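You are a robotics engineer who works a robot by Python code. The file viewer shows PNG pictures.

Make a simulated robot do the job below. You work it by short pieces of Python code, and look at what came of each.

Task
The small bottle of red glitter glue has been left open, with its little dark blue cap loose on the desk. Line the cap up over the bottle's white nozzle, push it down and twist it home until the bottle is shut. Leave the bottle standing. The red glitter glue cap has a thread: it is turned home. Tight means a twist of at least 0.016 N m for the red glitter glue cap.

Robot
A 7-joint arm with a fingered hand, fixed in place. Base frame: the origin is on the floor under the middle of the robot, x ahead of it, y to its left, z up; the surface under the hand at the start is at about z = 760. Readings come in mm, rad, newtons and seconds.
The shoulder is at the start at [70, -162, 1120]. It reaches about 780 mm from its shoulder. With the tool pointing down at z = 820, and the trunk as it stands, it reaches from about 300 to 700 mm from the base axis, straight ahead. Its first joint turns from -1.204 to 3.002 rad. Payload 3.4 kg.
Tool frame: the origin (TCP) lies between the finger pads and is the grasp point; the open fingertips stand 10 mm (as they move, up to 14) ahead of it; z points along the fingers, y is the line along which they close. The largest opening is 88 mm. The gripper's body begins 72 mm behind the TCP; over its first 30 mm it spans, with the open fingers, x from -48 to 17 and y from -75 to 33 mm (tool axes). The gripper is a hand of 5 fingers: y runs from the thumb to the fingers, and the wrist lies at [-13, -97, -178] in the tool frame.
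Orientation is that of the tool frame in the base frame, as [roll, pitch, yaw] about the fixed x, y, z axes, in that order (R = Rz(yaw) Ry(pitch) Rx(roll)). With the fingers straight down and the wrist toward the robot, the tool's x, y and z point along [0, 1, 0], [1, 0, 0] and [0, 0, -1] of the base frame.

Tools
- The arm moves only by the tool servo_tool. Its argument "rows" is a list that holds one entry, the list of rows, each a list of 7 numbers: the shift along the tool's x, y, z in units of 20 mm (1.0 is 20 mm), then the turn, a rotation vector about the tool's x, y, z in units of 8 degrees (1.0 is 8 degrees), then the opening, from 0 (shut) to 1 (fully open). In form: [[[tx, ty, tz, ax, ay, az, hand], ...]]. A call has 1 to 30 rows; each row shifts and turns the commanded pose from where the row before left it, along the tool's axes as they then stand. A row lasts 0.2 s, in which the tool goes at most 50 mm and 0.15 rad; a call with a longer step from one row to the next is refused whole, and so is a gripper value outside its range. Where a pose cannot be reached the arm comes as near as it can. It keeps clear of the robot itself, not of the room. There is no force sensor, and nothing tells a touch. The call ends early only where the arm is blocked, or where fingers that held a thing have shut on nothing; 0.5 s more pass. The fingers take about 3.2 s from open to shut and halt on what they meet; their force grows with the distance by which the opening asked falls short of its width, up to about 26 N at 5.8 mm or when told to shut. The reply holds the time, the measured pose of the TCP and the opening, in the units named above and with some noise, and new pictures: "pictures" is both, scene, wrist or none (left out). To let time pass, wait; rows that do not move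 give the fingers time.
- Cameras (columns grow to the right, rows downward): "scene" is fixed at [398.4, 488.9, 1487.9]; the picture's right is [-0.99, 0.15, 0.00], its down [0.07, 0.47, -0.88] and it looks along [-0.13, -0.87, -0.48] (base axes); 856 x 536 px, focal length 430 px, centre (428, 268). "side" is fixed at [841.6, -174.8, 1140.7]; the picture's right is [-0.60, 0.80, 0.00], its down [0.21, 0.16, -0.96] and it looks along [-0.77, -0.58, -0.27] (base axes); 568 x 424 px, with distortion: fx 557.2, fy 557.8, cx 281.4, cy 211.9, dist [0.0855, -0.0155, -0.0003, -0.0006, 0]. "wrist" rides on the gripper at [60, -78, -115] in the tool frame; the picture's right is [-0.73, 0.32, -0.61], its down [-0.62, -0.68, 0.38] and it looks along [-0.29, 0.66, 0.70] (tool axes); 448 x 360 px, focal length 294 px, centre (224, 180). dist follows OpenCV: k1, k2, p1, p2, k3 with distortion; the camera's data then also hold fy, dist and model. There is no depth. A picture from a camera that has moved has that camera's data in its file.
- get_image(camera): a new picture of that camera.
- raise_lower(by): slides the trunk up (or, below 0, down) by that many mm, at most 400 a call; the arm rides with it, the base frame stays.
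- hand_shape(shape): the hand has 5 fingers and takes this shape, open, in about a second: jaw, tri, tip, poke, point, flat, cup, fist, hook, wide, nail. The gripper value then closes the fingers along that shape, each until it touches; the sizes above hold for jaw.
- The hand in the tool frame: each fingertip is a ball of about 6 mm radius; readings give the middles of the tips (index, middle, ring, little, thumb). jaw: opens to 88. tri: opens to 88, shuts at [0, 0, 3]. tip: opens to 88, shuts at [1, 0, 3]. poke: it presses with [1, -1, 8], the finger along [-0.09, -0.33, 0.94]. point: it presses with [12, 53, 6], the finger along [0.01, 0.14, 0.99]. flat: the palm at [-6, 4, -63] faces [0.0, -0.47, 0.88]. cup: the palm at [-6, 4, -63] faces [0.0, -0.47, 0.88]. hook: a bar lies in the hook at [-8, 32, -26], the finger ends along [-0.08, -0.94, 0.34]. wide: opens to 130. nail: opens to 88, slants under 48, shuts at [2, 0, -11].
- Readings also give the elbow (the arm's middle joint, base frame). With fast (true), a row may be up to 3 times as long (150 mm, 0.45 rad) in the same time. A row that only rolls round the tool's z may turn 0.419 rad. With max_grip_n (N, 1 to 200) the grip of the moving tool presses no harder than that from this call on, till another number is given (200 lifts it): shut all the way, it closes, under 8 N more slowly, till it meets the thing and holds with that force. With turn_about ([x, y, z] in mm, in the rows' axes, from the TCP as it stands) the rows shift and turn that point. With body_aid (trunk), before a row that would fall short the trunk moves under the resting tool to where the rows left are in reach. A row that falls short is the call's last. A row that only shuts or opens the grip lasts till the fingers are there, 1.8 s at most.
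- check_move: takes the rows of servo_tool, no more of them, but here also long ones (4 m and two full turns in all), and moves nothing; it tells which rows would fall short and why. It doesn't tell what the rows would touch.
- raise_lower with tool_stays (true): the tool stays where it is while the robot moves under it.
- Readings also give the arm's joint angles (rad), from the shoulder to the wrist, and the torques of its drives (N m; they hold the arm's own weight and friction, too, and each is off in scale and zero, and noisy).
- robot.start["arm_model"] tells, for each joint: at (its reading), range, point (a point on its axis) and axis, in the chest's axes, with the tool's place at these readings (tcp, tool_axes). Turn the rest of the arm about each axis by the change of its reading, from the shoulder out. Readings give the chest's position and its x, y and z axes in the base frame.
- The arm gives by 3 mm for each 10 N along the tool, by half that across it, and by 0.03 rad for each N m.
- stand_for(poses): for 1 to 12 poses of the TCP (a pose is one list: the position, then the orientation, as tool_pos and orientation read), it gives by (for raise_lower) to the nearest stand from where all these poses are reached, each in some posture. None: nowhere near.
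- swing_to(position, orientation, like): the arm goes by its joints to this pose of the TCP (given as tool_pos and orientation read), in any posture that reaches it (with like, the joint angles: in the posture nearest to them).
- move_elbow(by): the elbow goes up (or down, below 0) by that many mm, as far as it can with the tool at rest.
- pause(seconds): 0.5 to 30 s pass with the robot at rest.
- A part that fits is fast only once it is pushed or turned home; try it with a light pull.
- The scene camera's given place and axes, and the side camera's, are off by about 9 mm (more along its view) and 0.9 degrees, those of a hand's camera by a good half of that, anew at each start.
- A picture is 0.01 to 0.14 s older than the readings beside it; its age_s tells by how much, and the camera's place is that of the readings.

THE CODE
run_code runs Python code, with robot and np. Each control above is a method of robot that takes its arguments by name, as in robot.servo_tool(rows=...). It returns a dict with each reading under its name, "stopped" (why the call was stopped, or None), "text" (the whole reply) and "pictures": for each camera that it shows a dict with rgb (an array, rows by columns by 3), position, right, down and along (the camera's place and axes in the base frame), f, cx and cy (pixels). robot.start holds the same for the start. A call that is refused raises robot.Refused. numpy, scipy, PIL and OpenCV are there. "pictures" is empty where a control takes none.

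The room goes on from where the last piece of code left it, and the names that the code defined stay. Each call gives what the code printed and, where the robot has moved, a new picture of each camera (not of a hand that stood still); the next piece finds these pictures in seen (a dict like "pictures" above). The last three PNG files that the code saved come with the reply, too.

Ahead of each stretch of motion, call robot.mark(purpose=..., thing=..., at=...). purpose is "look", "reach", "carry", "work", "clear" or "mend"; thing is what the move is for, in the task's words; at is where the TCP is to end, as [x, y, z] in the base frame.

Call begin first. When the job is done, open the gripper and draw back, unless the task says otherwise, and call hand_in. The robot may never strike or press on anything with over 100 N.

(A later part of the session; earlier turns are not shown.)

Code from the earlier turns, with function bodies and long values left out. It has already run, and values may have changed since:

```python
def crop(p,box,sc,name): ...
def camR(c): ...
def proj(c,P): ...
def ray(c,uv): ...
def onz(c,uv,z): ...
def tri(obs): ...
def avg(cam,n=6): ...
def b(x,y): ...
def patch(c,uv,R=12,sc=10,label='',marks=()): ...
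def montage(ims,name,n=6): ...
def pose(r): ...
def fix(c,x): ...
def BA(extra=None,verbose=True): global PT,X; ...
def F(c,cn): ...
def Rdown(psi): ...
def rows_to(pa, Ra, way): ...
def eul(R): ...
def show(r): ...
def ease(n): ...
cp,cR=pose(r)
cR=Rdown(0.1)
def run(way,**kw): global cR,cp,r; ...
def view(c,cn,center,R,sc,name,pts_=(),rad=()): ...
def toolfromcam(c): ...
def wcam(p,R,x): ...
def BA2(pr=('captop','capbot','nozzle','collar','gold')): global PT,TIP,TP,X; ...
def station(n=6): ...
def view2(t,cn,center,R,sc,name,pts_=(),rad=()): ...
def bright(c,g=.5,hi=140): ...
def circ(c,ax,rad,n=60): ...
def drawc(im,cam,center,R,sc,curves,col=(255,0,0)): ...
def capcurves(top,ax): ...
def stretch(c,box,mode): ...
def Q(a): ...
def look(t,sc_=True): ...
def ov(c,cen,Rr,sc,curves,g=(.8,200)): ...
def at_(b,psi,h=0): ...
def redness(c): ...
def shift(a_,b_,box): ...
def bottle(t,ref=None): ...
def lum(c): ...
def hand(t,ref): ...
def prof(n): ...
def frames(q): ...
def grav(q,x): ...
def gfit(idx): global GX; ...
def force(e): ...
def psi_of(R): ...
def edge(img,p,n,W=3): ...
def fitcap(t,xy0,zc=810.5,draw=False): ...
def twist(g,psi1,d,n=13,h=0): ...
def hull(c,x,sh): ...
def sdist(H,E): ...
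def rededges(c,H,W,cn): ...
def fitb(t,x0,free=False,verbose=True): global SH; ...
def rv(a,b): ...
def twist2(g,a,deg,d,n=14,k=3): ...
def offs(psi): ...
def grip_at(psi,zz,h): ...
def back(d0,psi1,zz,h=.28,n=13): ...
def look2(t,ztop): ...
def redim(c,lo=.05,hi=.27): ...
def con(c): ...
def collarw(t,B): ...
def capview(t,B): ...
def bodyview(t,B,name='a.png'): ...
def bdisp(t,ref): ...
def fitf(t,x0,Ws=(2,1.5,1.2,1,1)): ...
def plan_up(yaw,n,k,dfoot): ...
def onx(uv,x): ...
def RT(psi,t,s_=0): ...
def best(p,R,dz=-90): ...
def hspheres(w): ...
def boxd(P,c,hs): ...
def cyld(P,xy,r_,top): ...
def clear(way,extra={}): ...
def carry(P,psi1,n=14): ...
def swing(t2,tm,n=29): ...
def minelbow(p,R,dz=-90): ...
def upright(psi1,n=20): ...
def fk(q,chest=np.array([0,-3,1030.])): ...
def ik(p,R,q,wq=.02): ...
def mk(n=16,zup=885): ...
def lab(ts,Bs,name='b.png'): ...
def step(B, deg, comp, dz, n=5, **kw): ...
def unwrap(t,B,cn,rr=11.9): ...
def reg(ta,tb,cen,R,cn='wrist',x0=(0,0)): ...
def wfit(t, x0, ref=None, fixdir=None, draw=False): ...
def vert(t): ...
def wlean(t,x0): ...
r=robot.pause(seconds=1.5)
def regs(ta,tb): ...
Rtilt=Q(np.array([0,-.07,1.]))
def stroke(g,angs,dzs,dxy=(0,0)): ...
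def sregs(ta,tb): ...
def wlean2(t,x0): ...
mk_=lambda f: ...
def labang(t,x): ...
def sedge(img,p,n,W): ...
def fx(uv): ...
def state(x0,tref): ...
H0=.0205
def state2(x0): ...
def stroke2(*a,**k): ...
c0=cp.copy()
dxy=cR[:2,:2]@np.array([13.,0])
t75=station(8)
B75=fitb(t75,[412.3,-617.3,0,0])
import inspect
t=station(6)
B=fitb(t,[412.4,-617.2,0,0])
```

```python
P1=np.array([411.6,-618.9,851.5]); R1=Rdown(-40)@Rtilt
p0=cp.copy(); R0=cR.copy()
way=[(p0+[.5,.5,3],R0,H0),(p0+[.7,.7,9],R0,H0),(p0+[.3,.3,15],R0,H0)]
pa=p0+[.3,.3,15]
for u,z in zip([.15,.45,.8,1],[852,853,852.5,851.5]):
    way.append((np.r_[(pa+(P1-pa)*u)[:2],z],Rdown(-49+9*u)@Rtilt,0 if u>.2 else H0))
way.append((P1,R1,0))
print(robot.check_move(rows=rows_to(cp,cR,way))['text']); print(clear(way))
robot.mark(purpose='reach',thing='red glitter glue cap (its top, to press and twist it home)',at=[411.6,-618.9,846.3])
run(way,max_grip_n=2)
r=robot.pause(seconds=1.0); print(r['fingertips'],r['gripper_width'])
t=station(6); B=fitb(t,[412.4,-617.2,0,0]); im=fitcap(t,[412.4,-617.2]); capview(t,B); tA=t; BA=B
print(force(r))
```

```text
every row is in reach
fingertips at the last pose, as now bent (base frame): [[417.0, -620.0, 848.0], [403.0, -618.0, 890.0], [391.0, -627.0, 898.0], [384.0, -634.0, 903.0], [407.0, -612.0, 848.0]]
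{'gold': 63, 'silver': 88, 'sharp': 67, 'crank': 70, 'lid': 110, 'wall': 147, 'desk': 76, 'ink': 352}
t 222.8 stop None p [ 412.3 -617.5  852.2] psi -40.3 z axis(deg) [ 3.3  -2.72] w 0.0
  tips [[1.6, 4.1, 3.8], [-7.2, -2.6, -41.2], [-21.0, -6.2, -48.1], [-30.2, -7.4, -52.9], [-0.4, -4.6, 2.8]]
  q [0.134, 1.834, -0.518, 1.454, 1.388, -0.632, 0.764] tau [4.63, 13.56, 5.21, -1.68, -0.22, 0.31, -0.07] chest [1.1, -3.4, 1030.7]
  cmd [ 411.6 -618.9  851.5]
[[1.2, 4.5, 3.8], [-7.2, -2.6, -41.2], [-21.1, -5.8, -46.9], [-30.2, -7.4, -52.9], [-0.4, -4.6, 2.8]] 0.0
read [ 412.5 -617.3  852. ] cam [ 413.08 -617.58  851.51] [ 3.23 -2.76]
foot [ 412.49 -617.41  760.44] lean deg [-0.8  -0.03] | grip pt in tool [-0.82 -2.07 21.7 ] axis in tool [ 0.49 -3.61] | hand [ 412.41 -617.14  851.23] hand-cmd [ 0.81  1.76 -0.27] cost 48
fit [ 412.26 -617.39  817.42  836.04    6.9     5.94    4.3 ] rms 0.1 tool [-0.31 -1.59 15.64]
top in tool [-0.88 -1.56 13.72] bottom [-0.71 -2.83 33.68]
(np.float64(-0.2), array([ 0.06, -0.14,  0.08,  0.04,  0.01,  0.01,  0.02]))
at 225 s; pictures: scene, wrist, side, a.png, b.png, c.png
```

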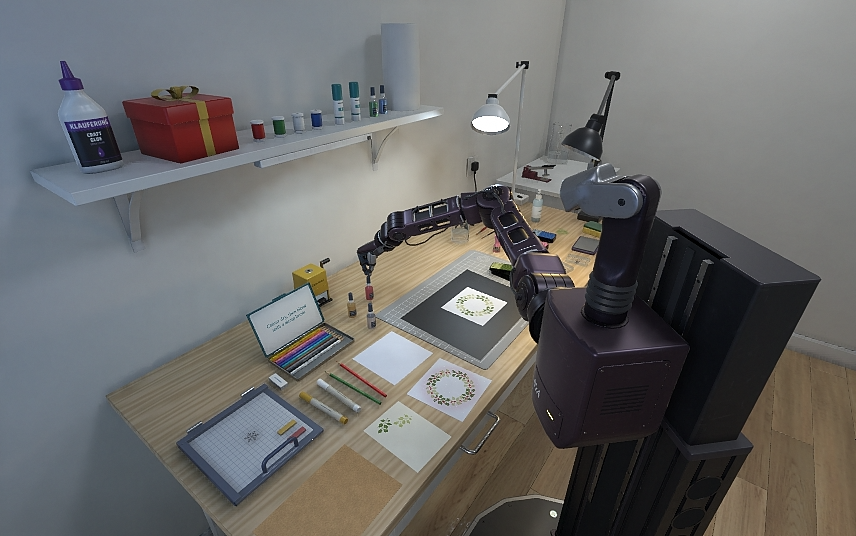

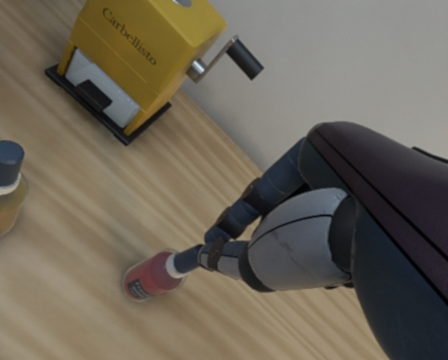

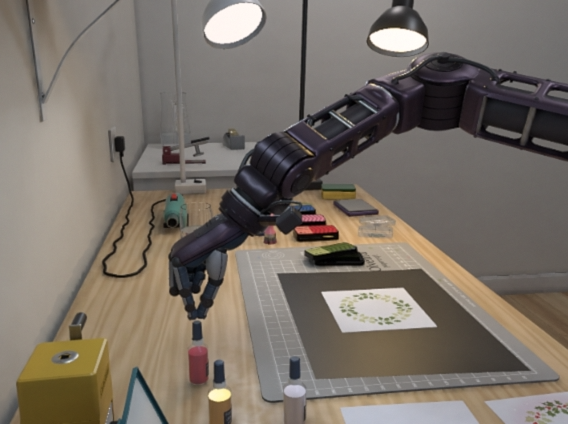

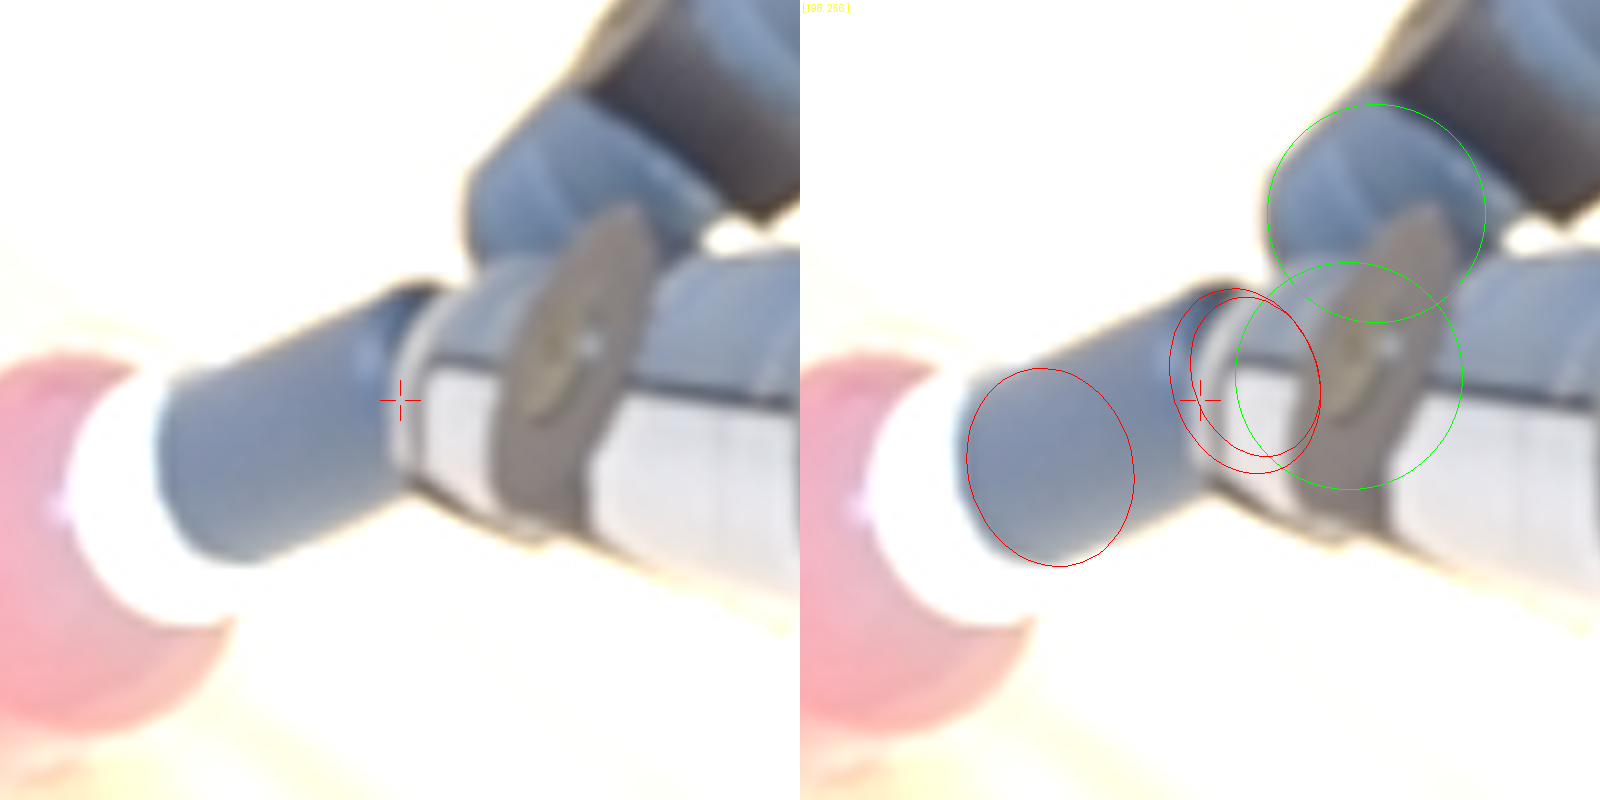

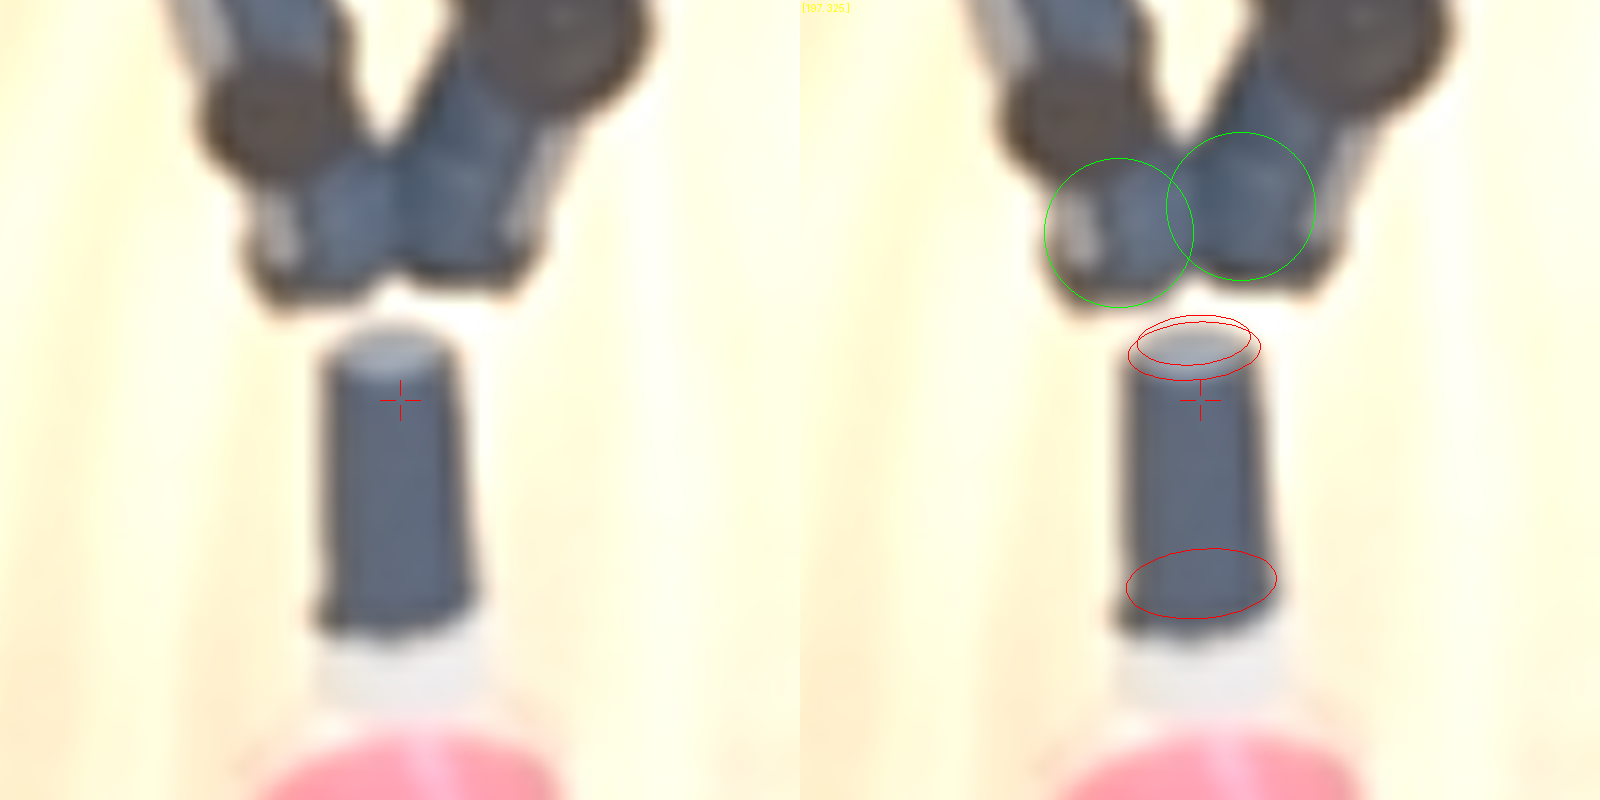

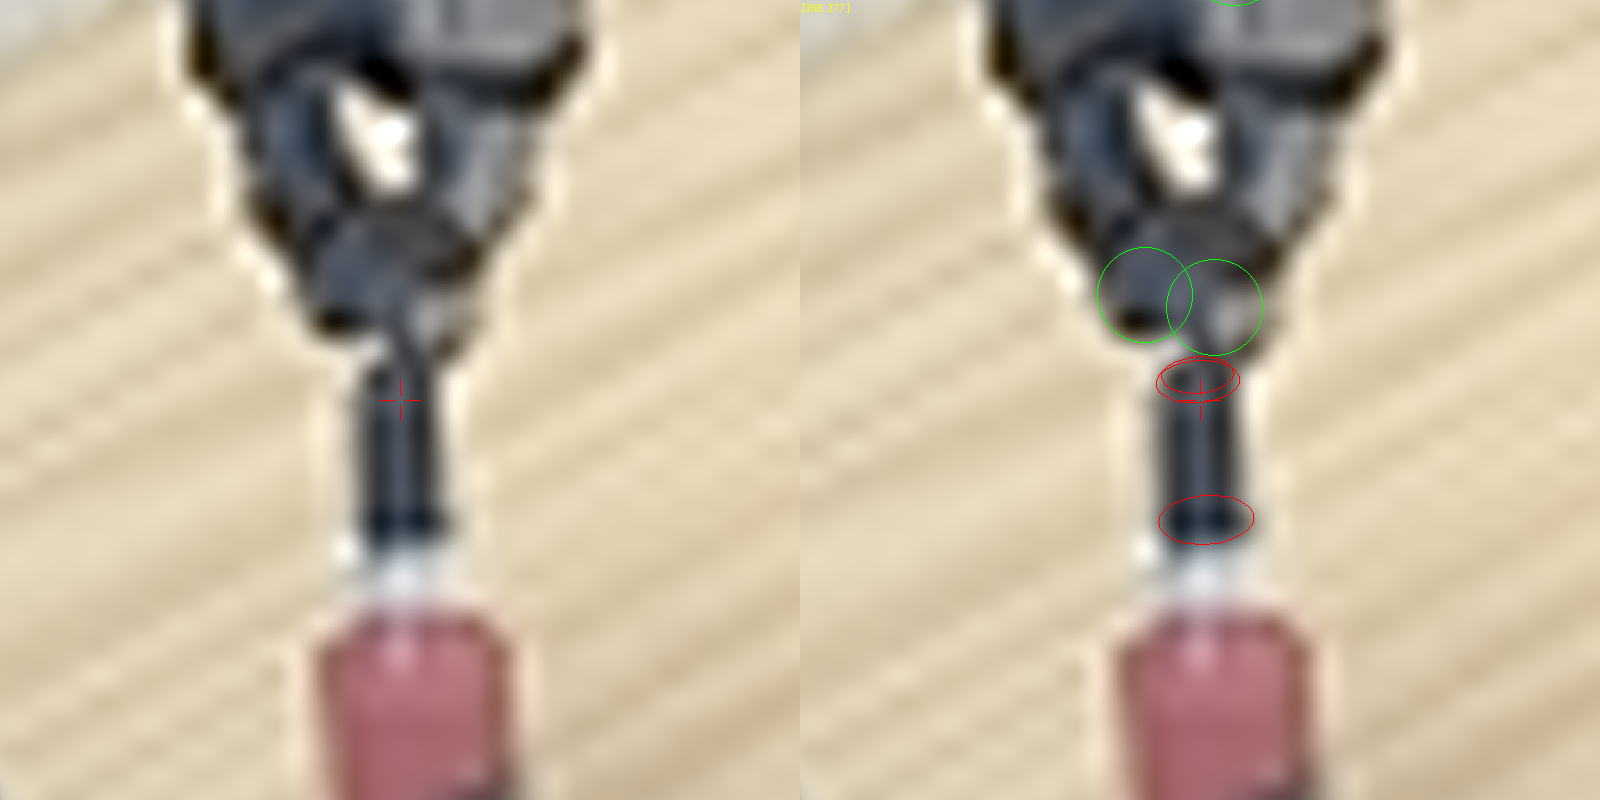

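```python
p,R=t['T']; mid=p+R@np.array([.5,-.1,3.3]); d1=np.array([412.26,-617.39])-mid[:2]
mid2=B['p']+R@np.array([.5,-.1,3.3]); d2=(B['foot'][:2]+B['lean']*30)-mid2[:2]
print(d1,d2); d=(d1+d2)/2
p0=cp.copy(); R0=cR.copy()
sh=(R0@np.array([.25,-.45,0]))[:2]
way=[(np.r_[p0[:2]+d,849.5],R0,0),(np.r_[p0[:2]+d,847.5],R0,0),(np.r_[p0[:2]+d,846],R0,0),(np.r_[p0[:2]+d+sh*.3,844],R0,0),(np.r_[p0[:2]+d+sh*.65,842],R0,0),(np.r_[p0[:2]+d+sh,840],R0,0)]
robot.mark(purpose='work',thing='red glitter glue cap (push it down and twist it home)',at=[float(way[-1][0][0]),float(way[-1][0][1]),840.])
run(way)
t=station(6); B=fitb(t,[412.4,-617.2,0,0]); capview(t,B); tB=t; BB=B
print(force(r))
x,l,im=wlean2(t,[0.5,-1,15,*vert(t)]); print(labang(t,x), psi_of(t['T'][1]))
```

```text
[-0.96 -0.24] [-0.77 -0.58]
t 226.9 stop None p [ 411.  -616.7  845.6] psi -39.9 z axis(deg) [ 3.24 -2.78] w 0.0
  tips [[1.2, 4.5, 3.8], [-7.1, -3.6, -42.7], [-21.4, -4.5, -49.1], [-31.0, -7.0, -55.4], [-1.2, -3.7, 1.8]]
  q [0.133, 1.824, -0.531, 1.452, 1.375, -0.616, 0.766] tau [2.3, 10.38, 1.57, -0.29, 0.03, -0.29, -0.18] chest [-0.9, -0.2, 1030.2]
  cmd [ 410.55 -618.83  840.  ]
read [ 411.  -616.7  845.6] cam [ 411.38 -616.51  845.89] [ 3.26 -2.83]
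foot [ 412.51 -617.44  760.35] lean deg [-0.33 -0.05] | grip pt in tool [-0.15 -0.07 15.66] axis in tool [ 0.32 -4.08] | hand [ 411.37 -616.67  844.98] hand-cmd [0.82 2.15 4.98] cost 45
top in tool [-0.19  0.5   7.69] bottom [-0.08 -0.92 27.63]
(np.float64(8.4), array([ 0.3 ,  0.09, -0.35,  0.13, -0.02,  0.1 , -0.06]))
g [ 0.87 -0.75 14.63] top [ 0.87 -0.09  6.33] lean tool deg [0.1  0.27] +- [0.07 0.08] world [ 0.27 -0.1 ]
38.8 -39.89556001802565
at 227 s; pictures: scene, wrist, side, a.png, b.png, c.png
```

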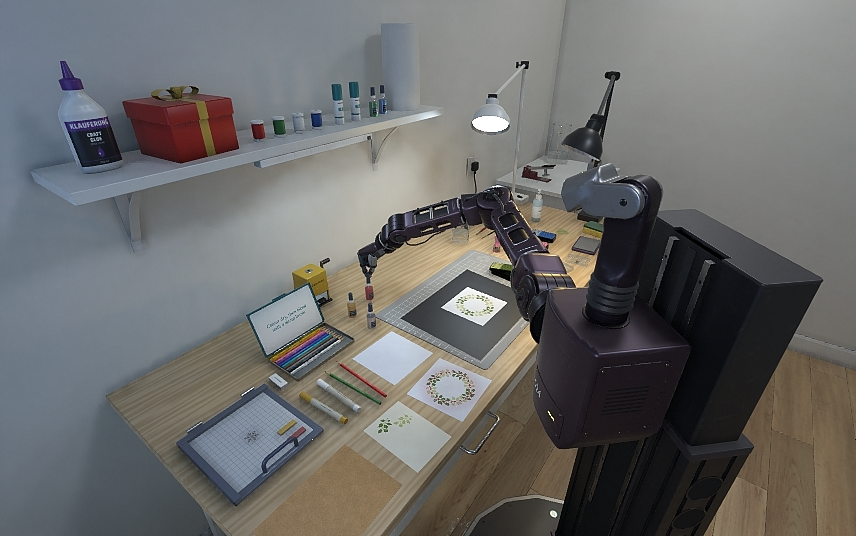

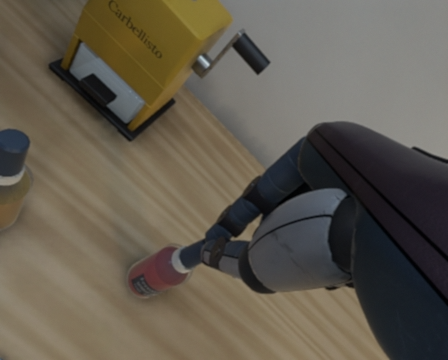

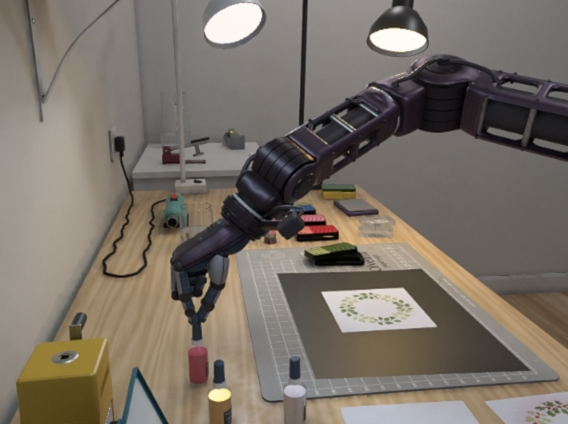

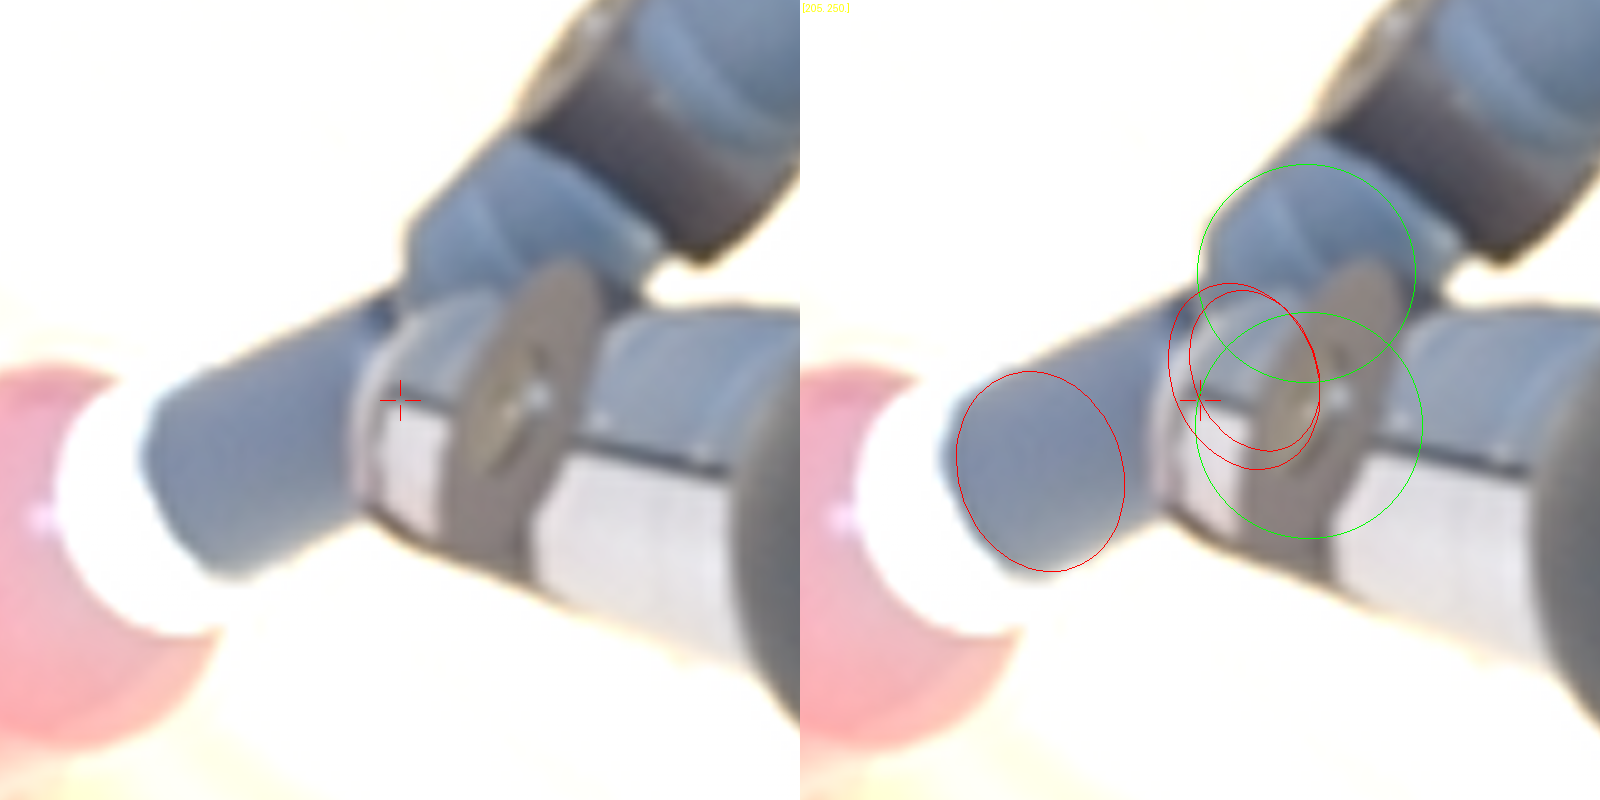

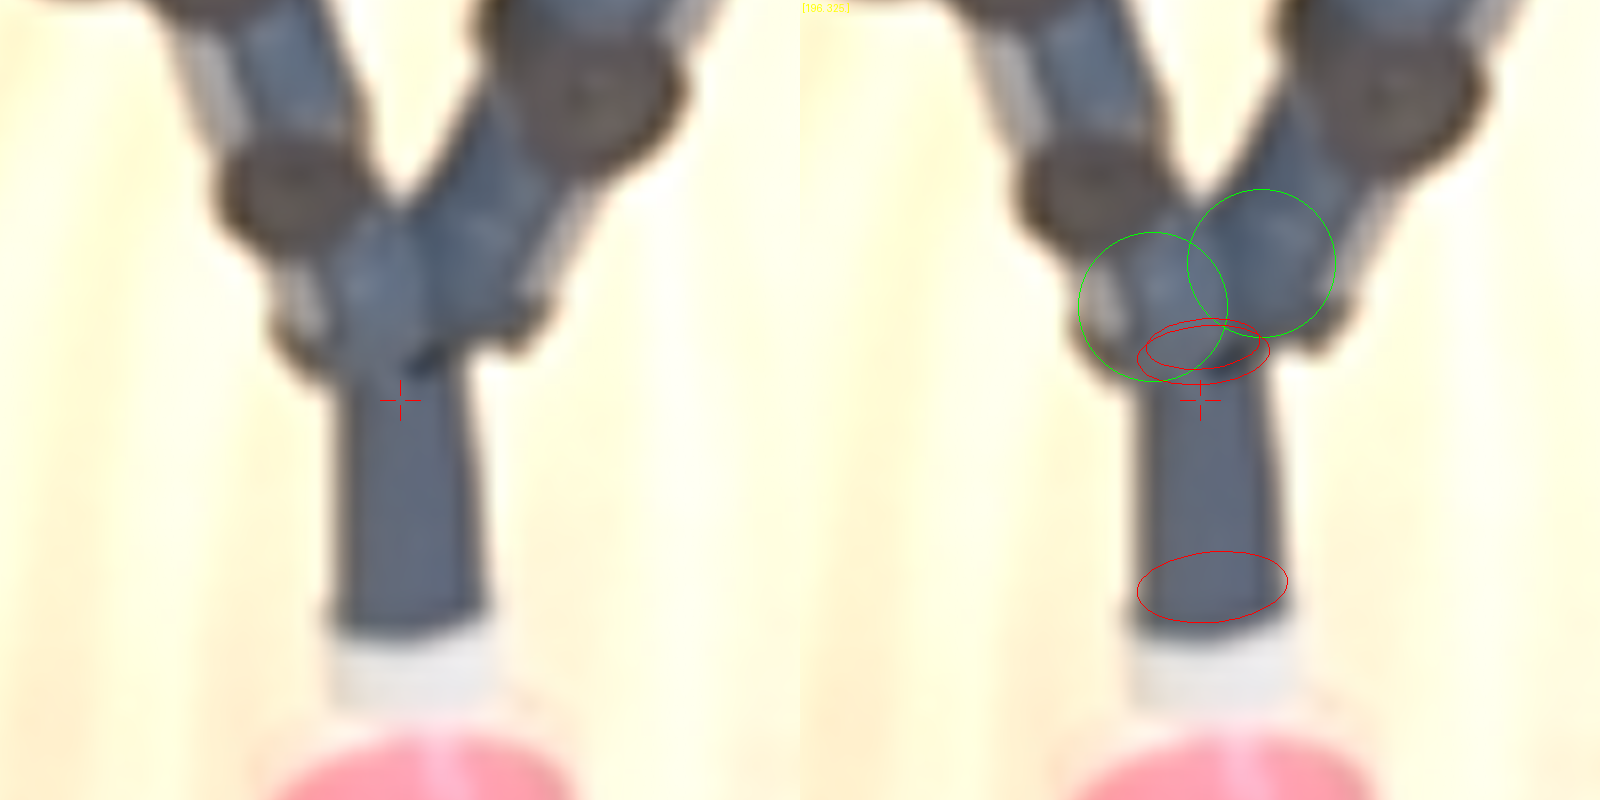

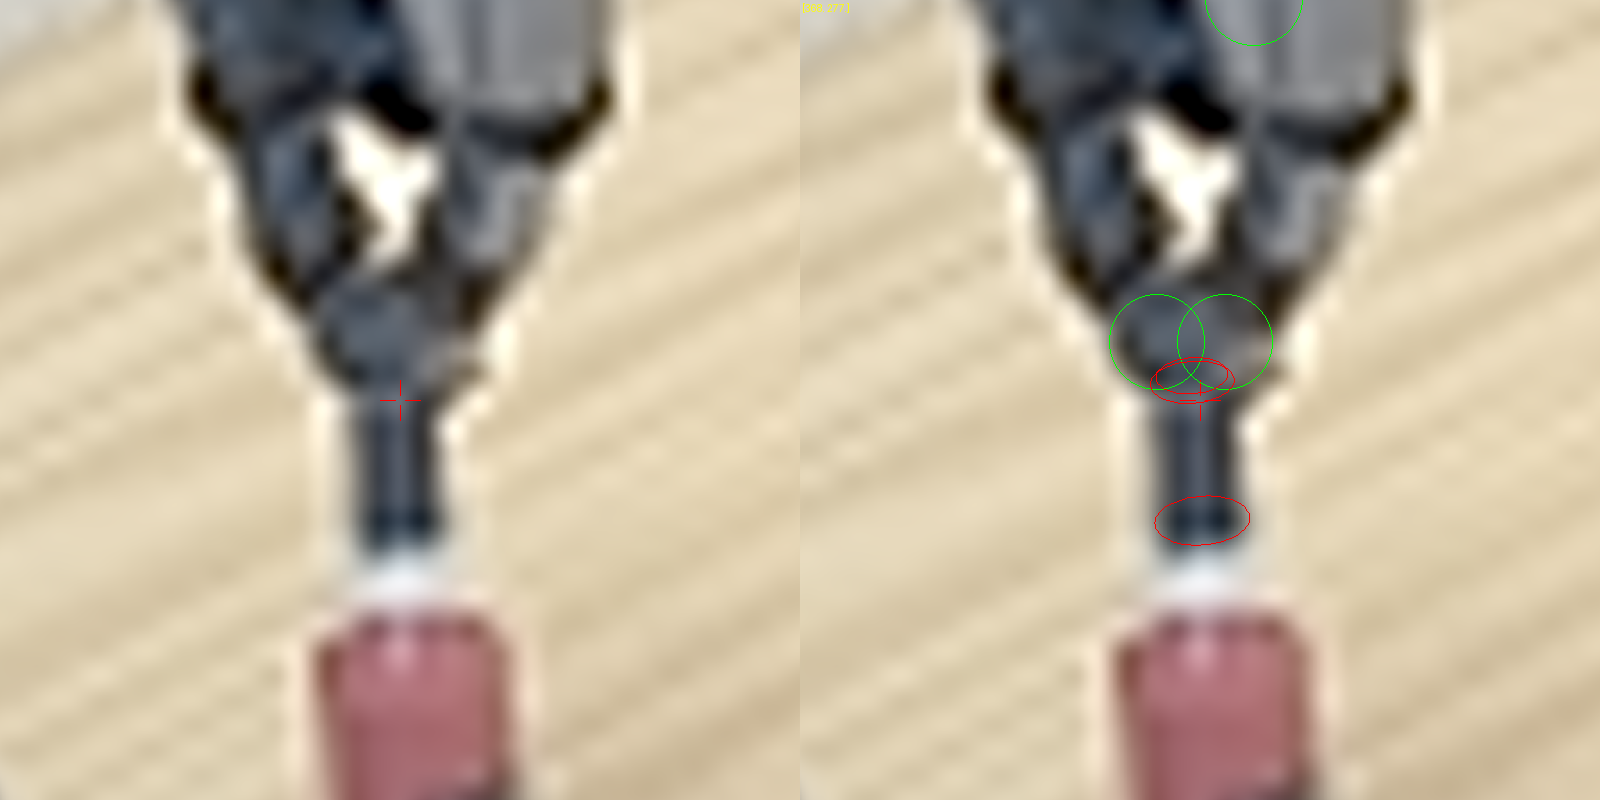

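```python
sh=(cR@np.array([.3,-.6,0]))[:2]
way=stroke(np.array([.3,0,7.5]),[1,4,9,14,18],[-1.5,-3,-4.3,-5,-5],sh)
run(way)
t=station(6); B=fitb(t,[412.4,-617.2,0,0]); capview(t,B); tC=t; BC=B
print(force(r))
x,l,im=wlean2(t,[0.5,-1,15,*vert(t)]); print(labang(t,x), psi_of(t['T'][1]))
```

```text
t 228.4 stop None p [ 411.4 -614.7  845.4] psi -57.9 z axis(deg) [ 2.53 -3.92] w 0.0
  tips [[1.8, 6.0, 4.2], [-6.8, -2.3, -41.4], [-20.8, -4.1, -48.6], [-31.5, -7.4, -54.1], [-3.7, -1.8, 3.2]]
  q [0.049, 1.747, -0.333, 1.499, 1.079, -0.92, 1.201] tau [-1.17, 5.61, -0.74, 0.04, 0.71, -0.84, -0.15] chest [-1.6, 0.5, 1030.1]
  cmd [ 410.35 -618.03  835.  ]
read [ 411.4 -614.7  845.4] cam [ 410.91 -615.02  845.46] [ 2.5 -3.9]
foot [ 412.8  -617.27  760.48] lean deg [-1.06 -0.4 ] | grip pt in tool [-0.96  0.79 15.32] axis in tool [ 1.07 -4.43] | hand [ 411.24 -615.53  844.69] hand-cmd [0.9  2.5  9.69] cost 48
top in tool [-1.11  1.41  7.36] bottom [-0.73 -0.14 27.3 ]
(np.float64(17.6), array([-0.45, -0.37,  0.27, -0.59, -0.19, -0.13,  0.05]))
g [ 0.08  0.22 14.56] top [0.02 0.89 6.26] lean tool deg [-0.44 -0.04] +- [0.07 0.07] world [-0.39 -0.21]
56.4 -57.76223043940591
at 228 s; pictures: scene, wrist, side, a.png, b.png, c.png
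```

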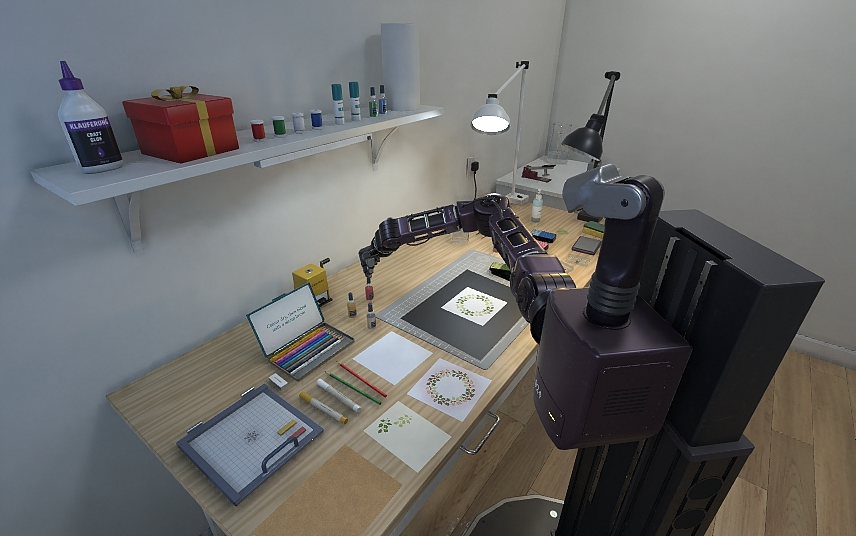

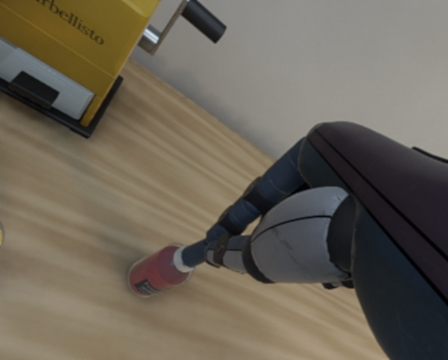

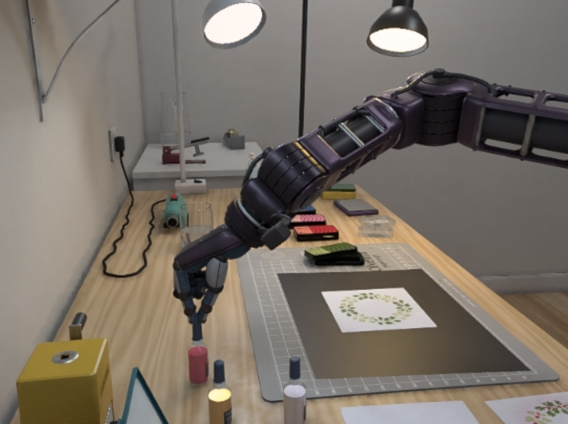

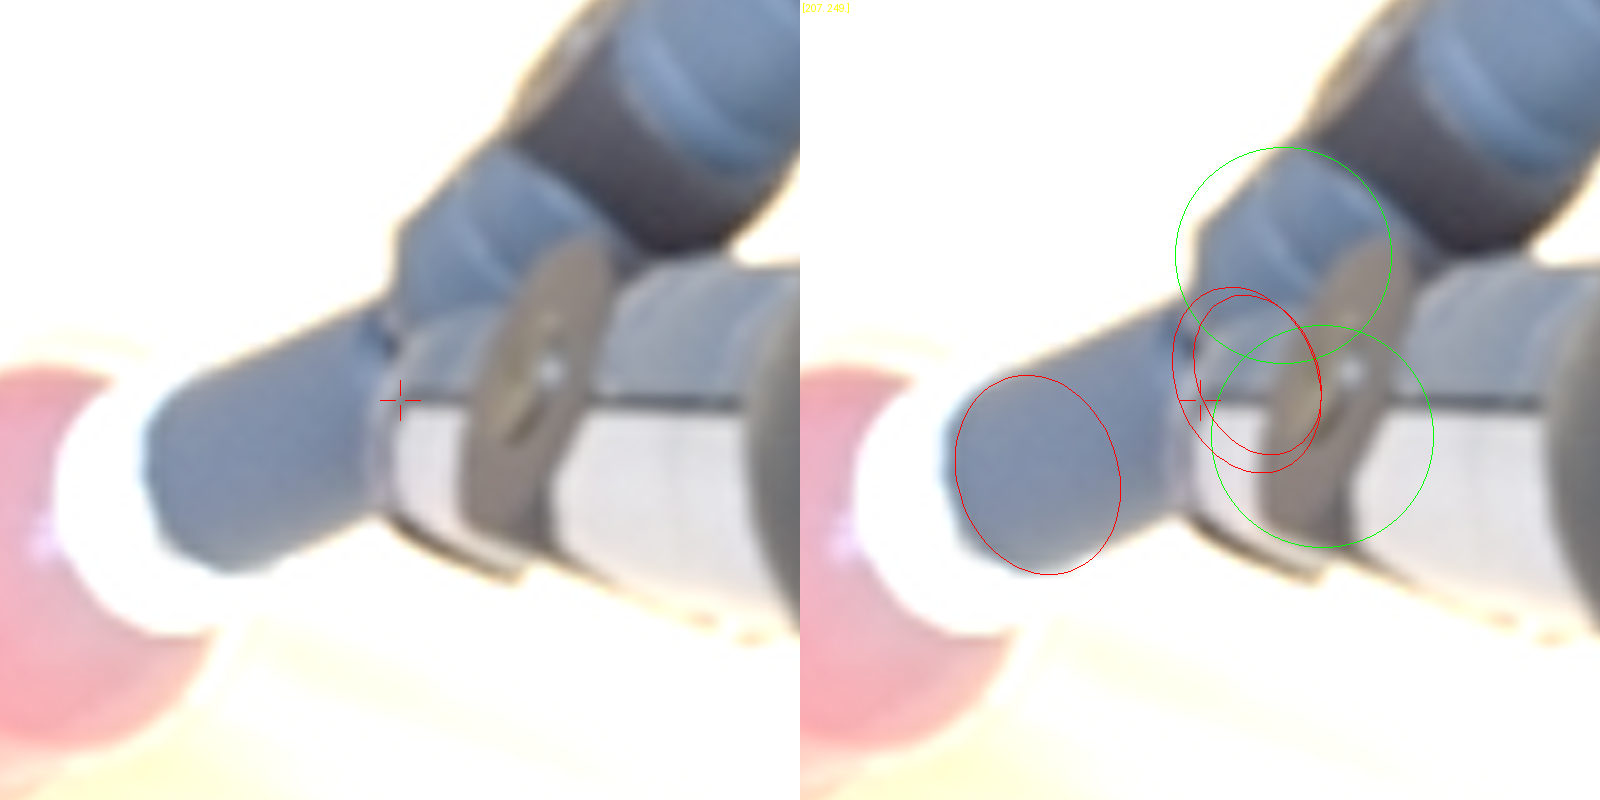

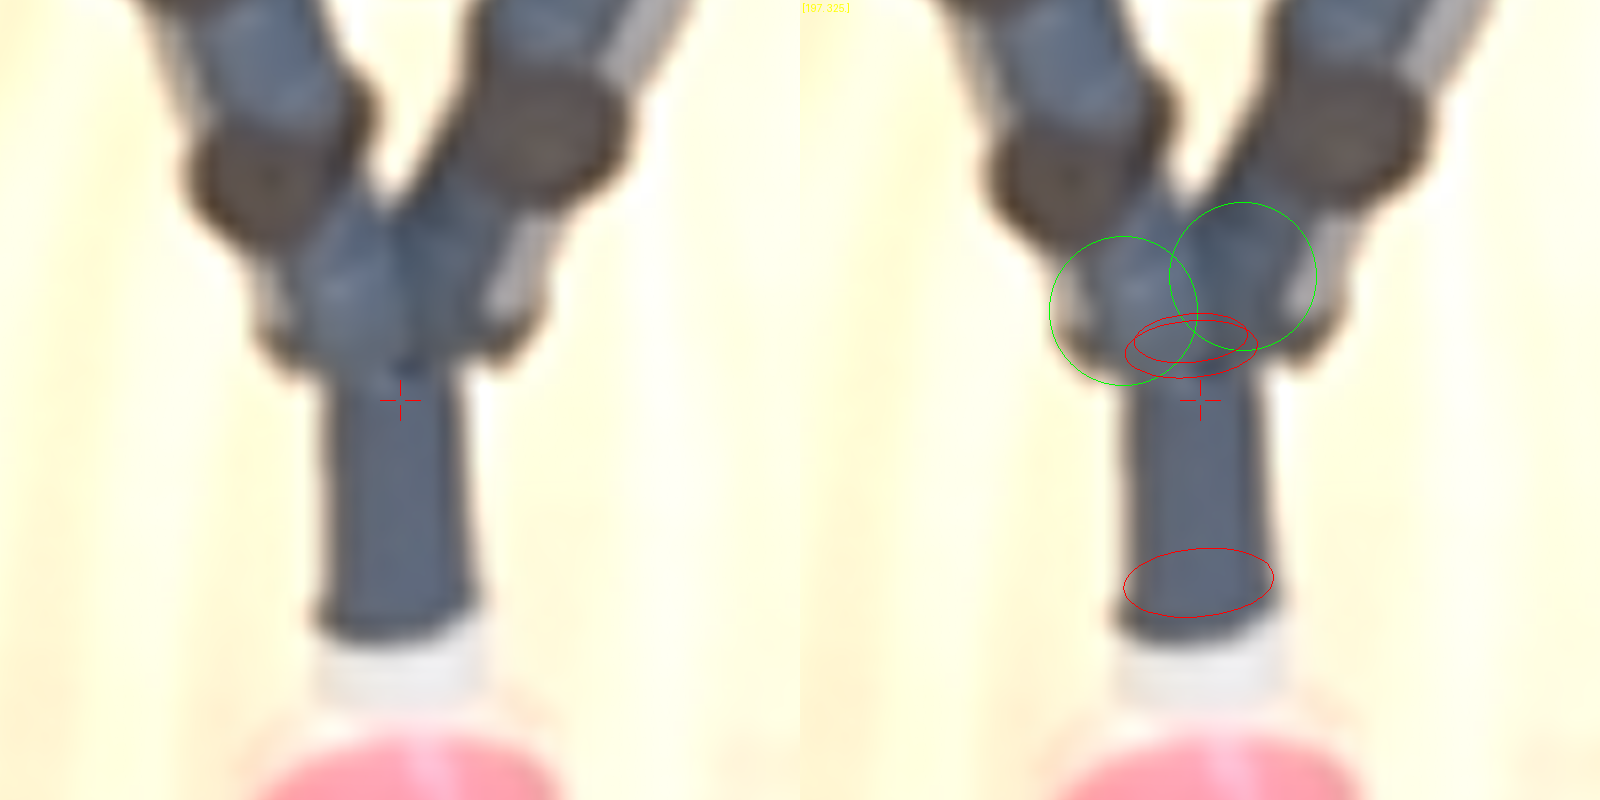

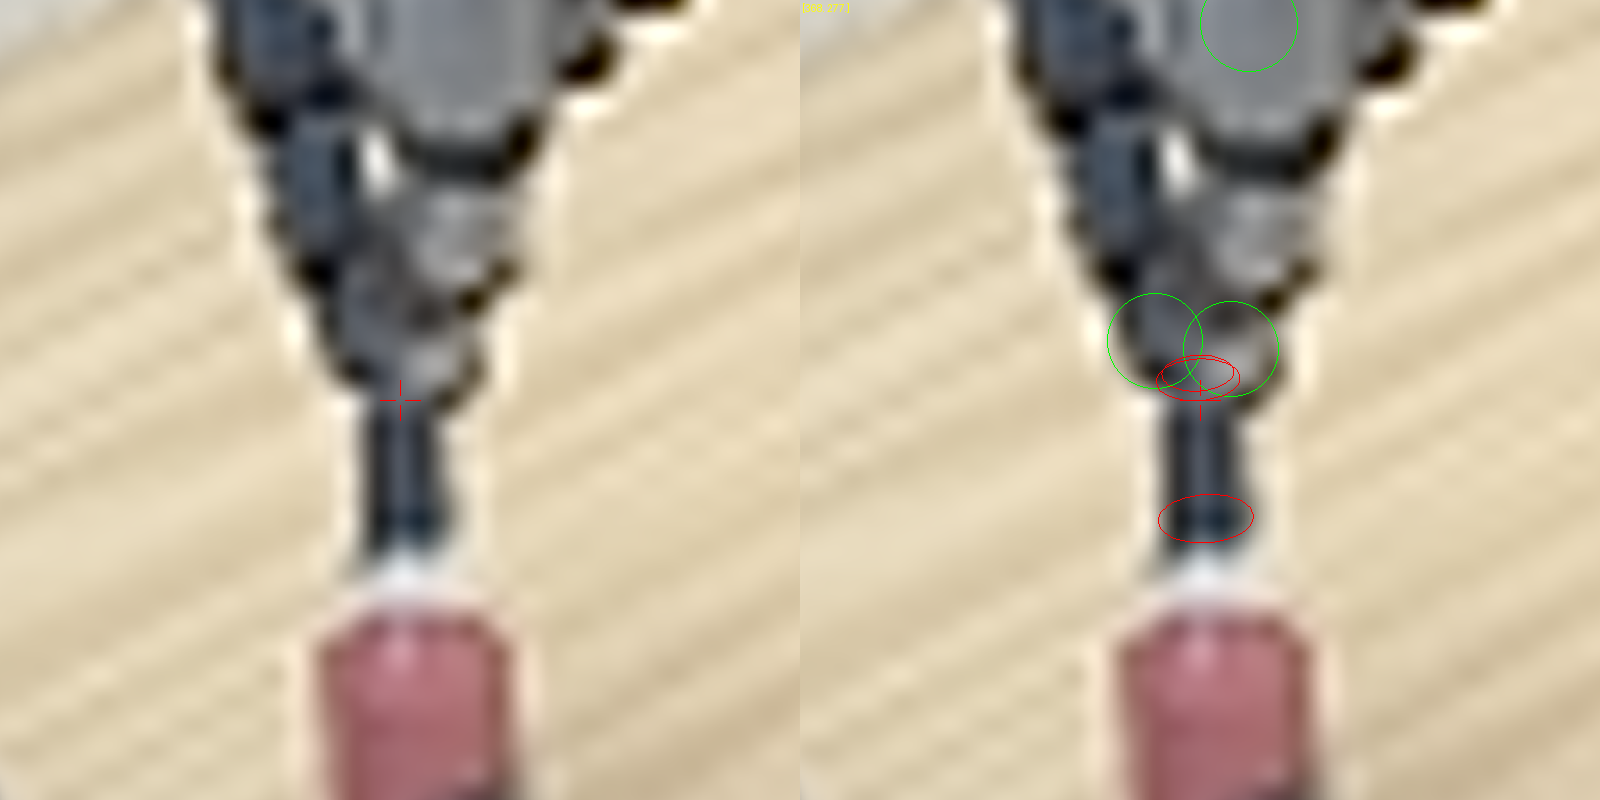

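```python
way=stroke(np.array([-.6,1.3,7.5]),[4,10,16,20],[0,0,0,0],(0.2,0.05))
run(way)
t=station(6); B=fitb(t,[412.4,-617.2,0,0]); capview(t,B); tD=t; BD=B
print(force(r))
x,l,im=wlean2(t,[0.,0,15,*vert(t)]); print(labang(t,x), psi_of(t['T'][1]))
```

```text
t 229.6 stop None p [ 411.9 -614.5  843.8] psi -77.8 z axis(deg) [ 1.08 -4.19] w 0.0
  tips [[1.5, 5.7, 3.9], [-7.3, -3.0, -42.6], [-20.5, -5.0, -50.2], [-31.5, -7.4, -54.1], [-4.1, -0.9, 2.0]]
  q [-0.464, 1.815, 0.124, 1.454, 1.073, -1.138, 1.564] tau [0.47, 5.28, 0.21, 0.33, 1.2, -0.3, -0.1] chest [-1.1, 0.3, 1030.2]
  cmd [ 411.21 -617.94  835.  ]
read [ 411.9 -614.5  843.8] cam [ 413.17 -614.39  845.27] [ 1.12 -4.34]
foot [ 412.93 -617.34  760.52] lean deg [-1.33 -0.29] | grip pt in tool [-1.71  0.93 14.63] axis in tool [ 1.19 -4.41] | hand [ 412.52 -615.33  844.04] hand-cmd [1.31 2.61 9.04] cost 64
top in tool [-1.87  1.55  6.67] bottom [-1.46  0.01 26.61]
(np.float64(16.7), array([-0.34, -0.11,  0.36, -0.32,  0.08, -0.09,  0.09]))
g [ 0.1  -0.73 13.  ] top [ 0.11 -0.2   4.7 ] lean tool deg [-0.09 -0.74] +- [0.07 0.08] world [-0.24  0.7 ]
76.0 -77.82517971068796
at 230 s; pictures: scene, wrist, side, a.png, b.png, c.png
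```

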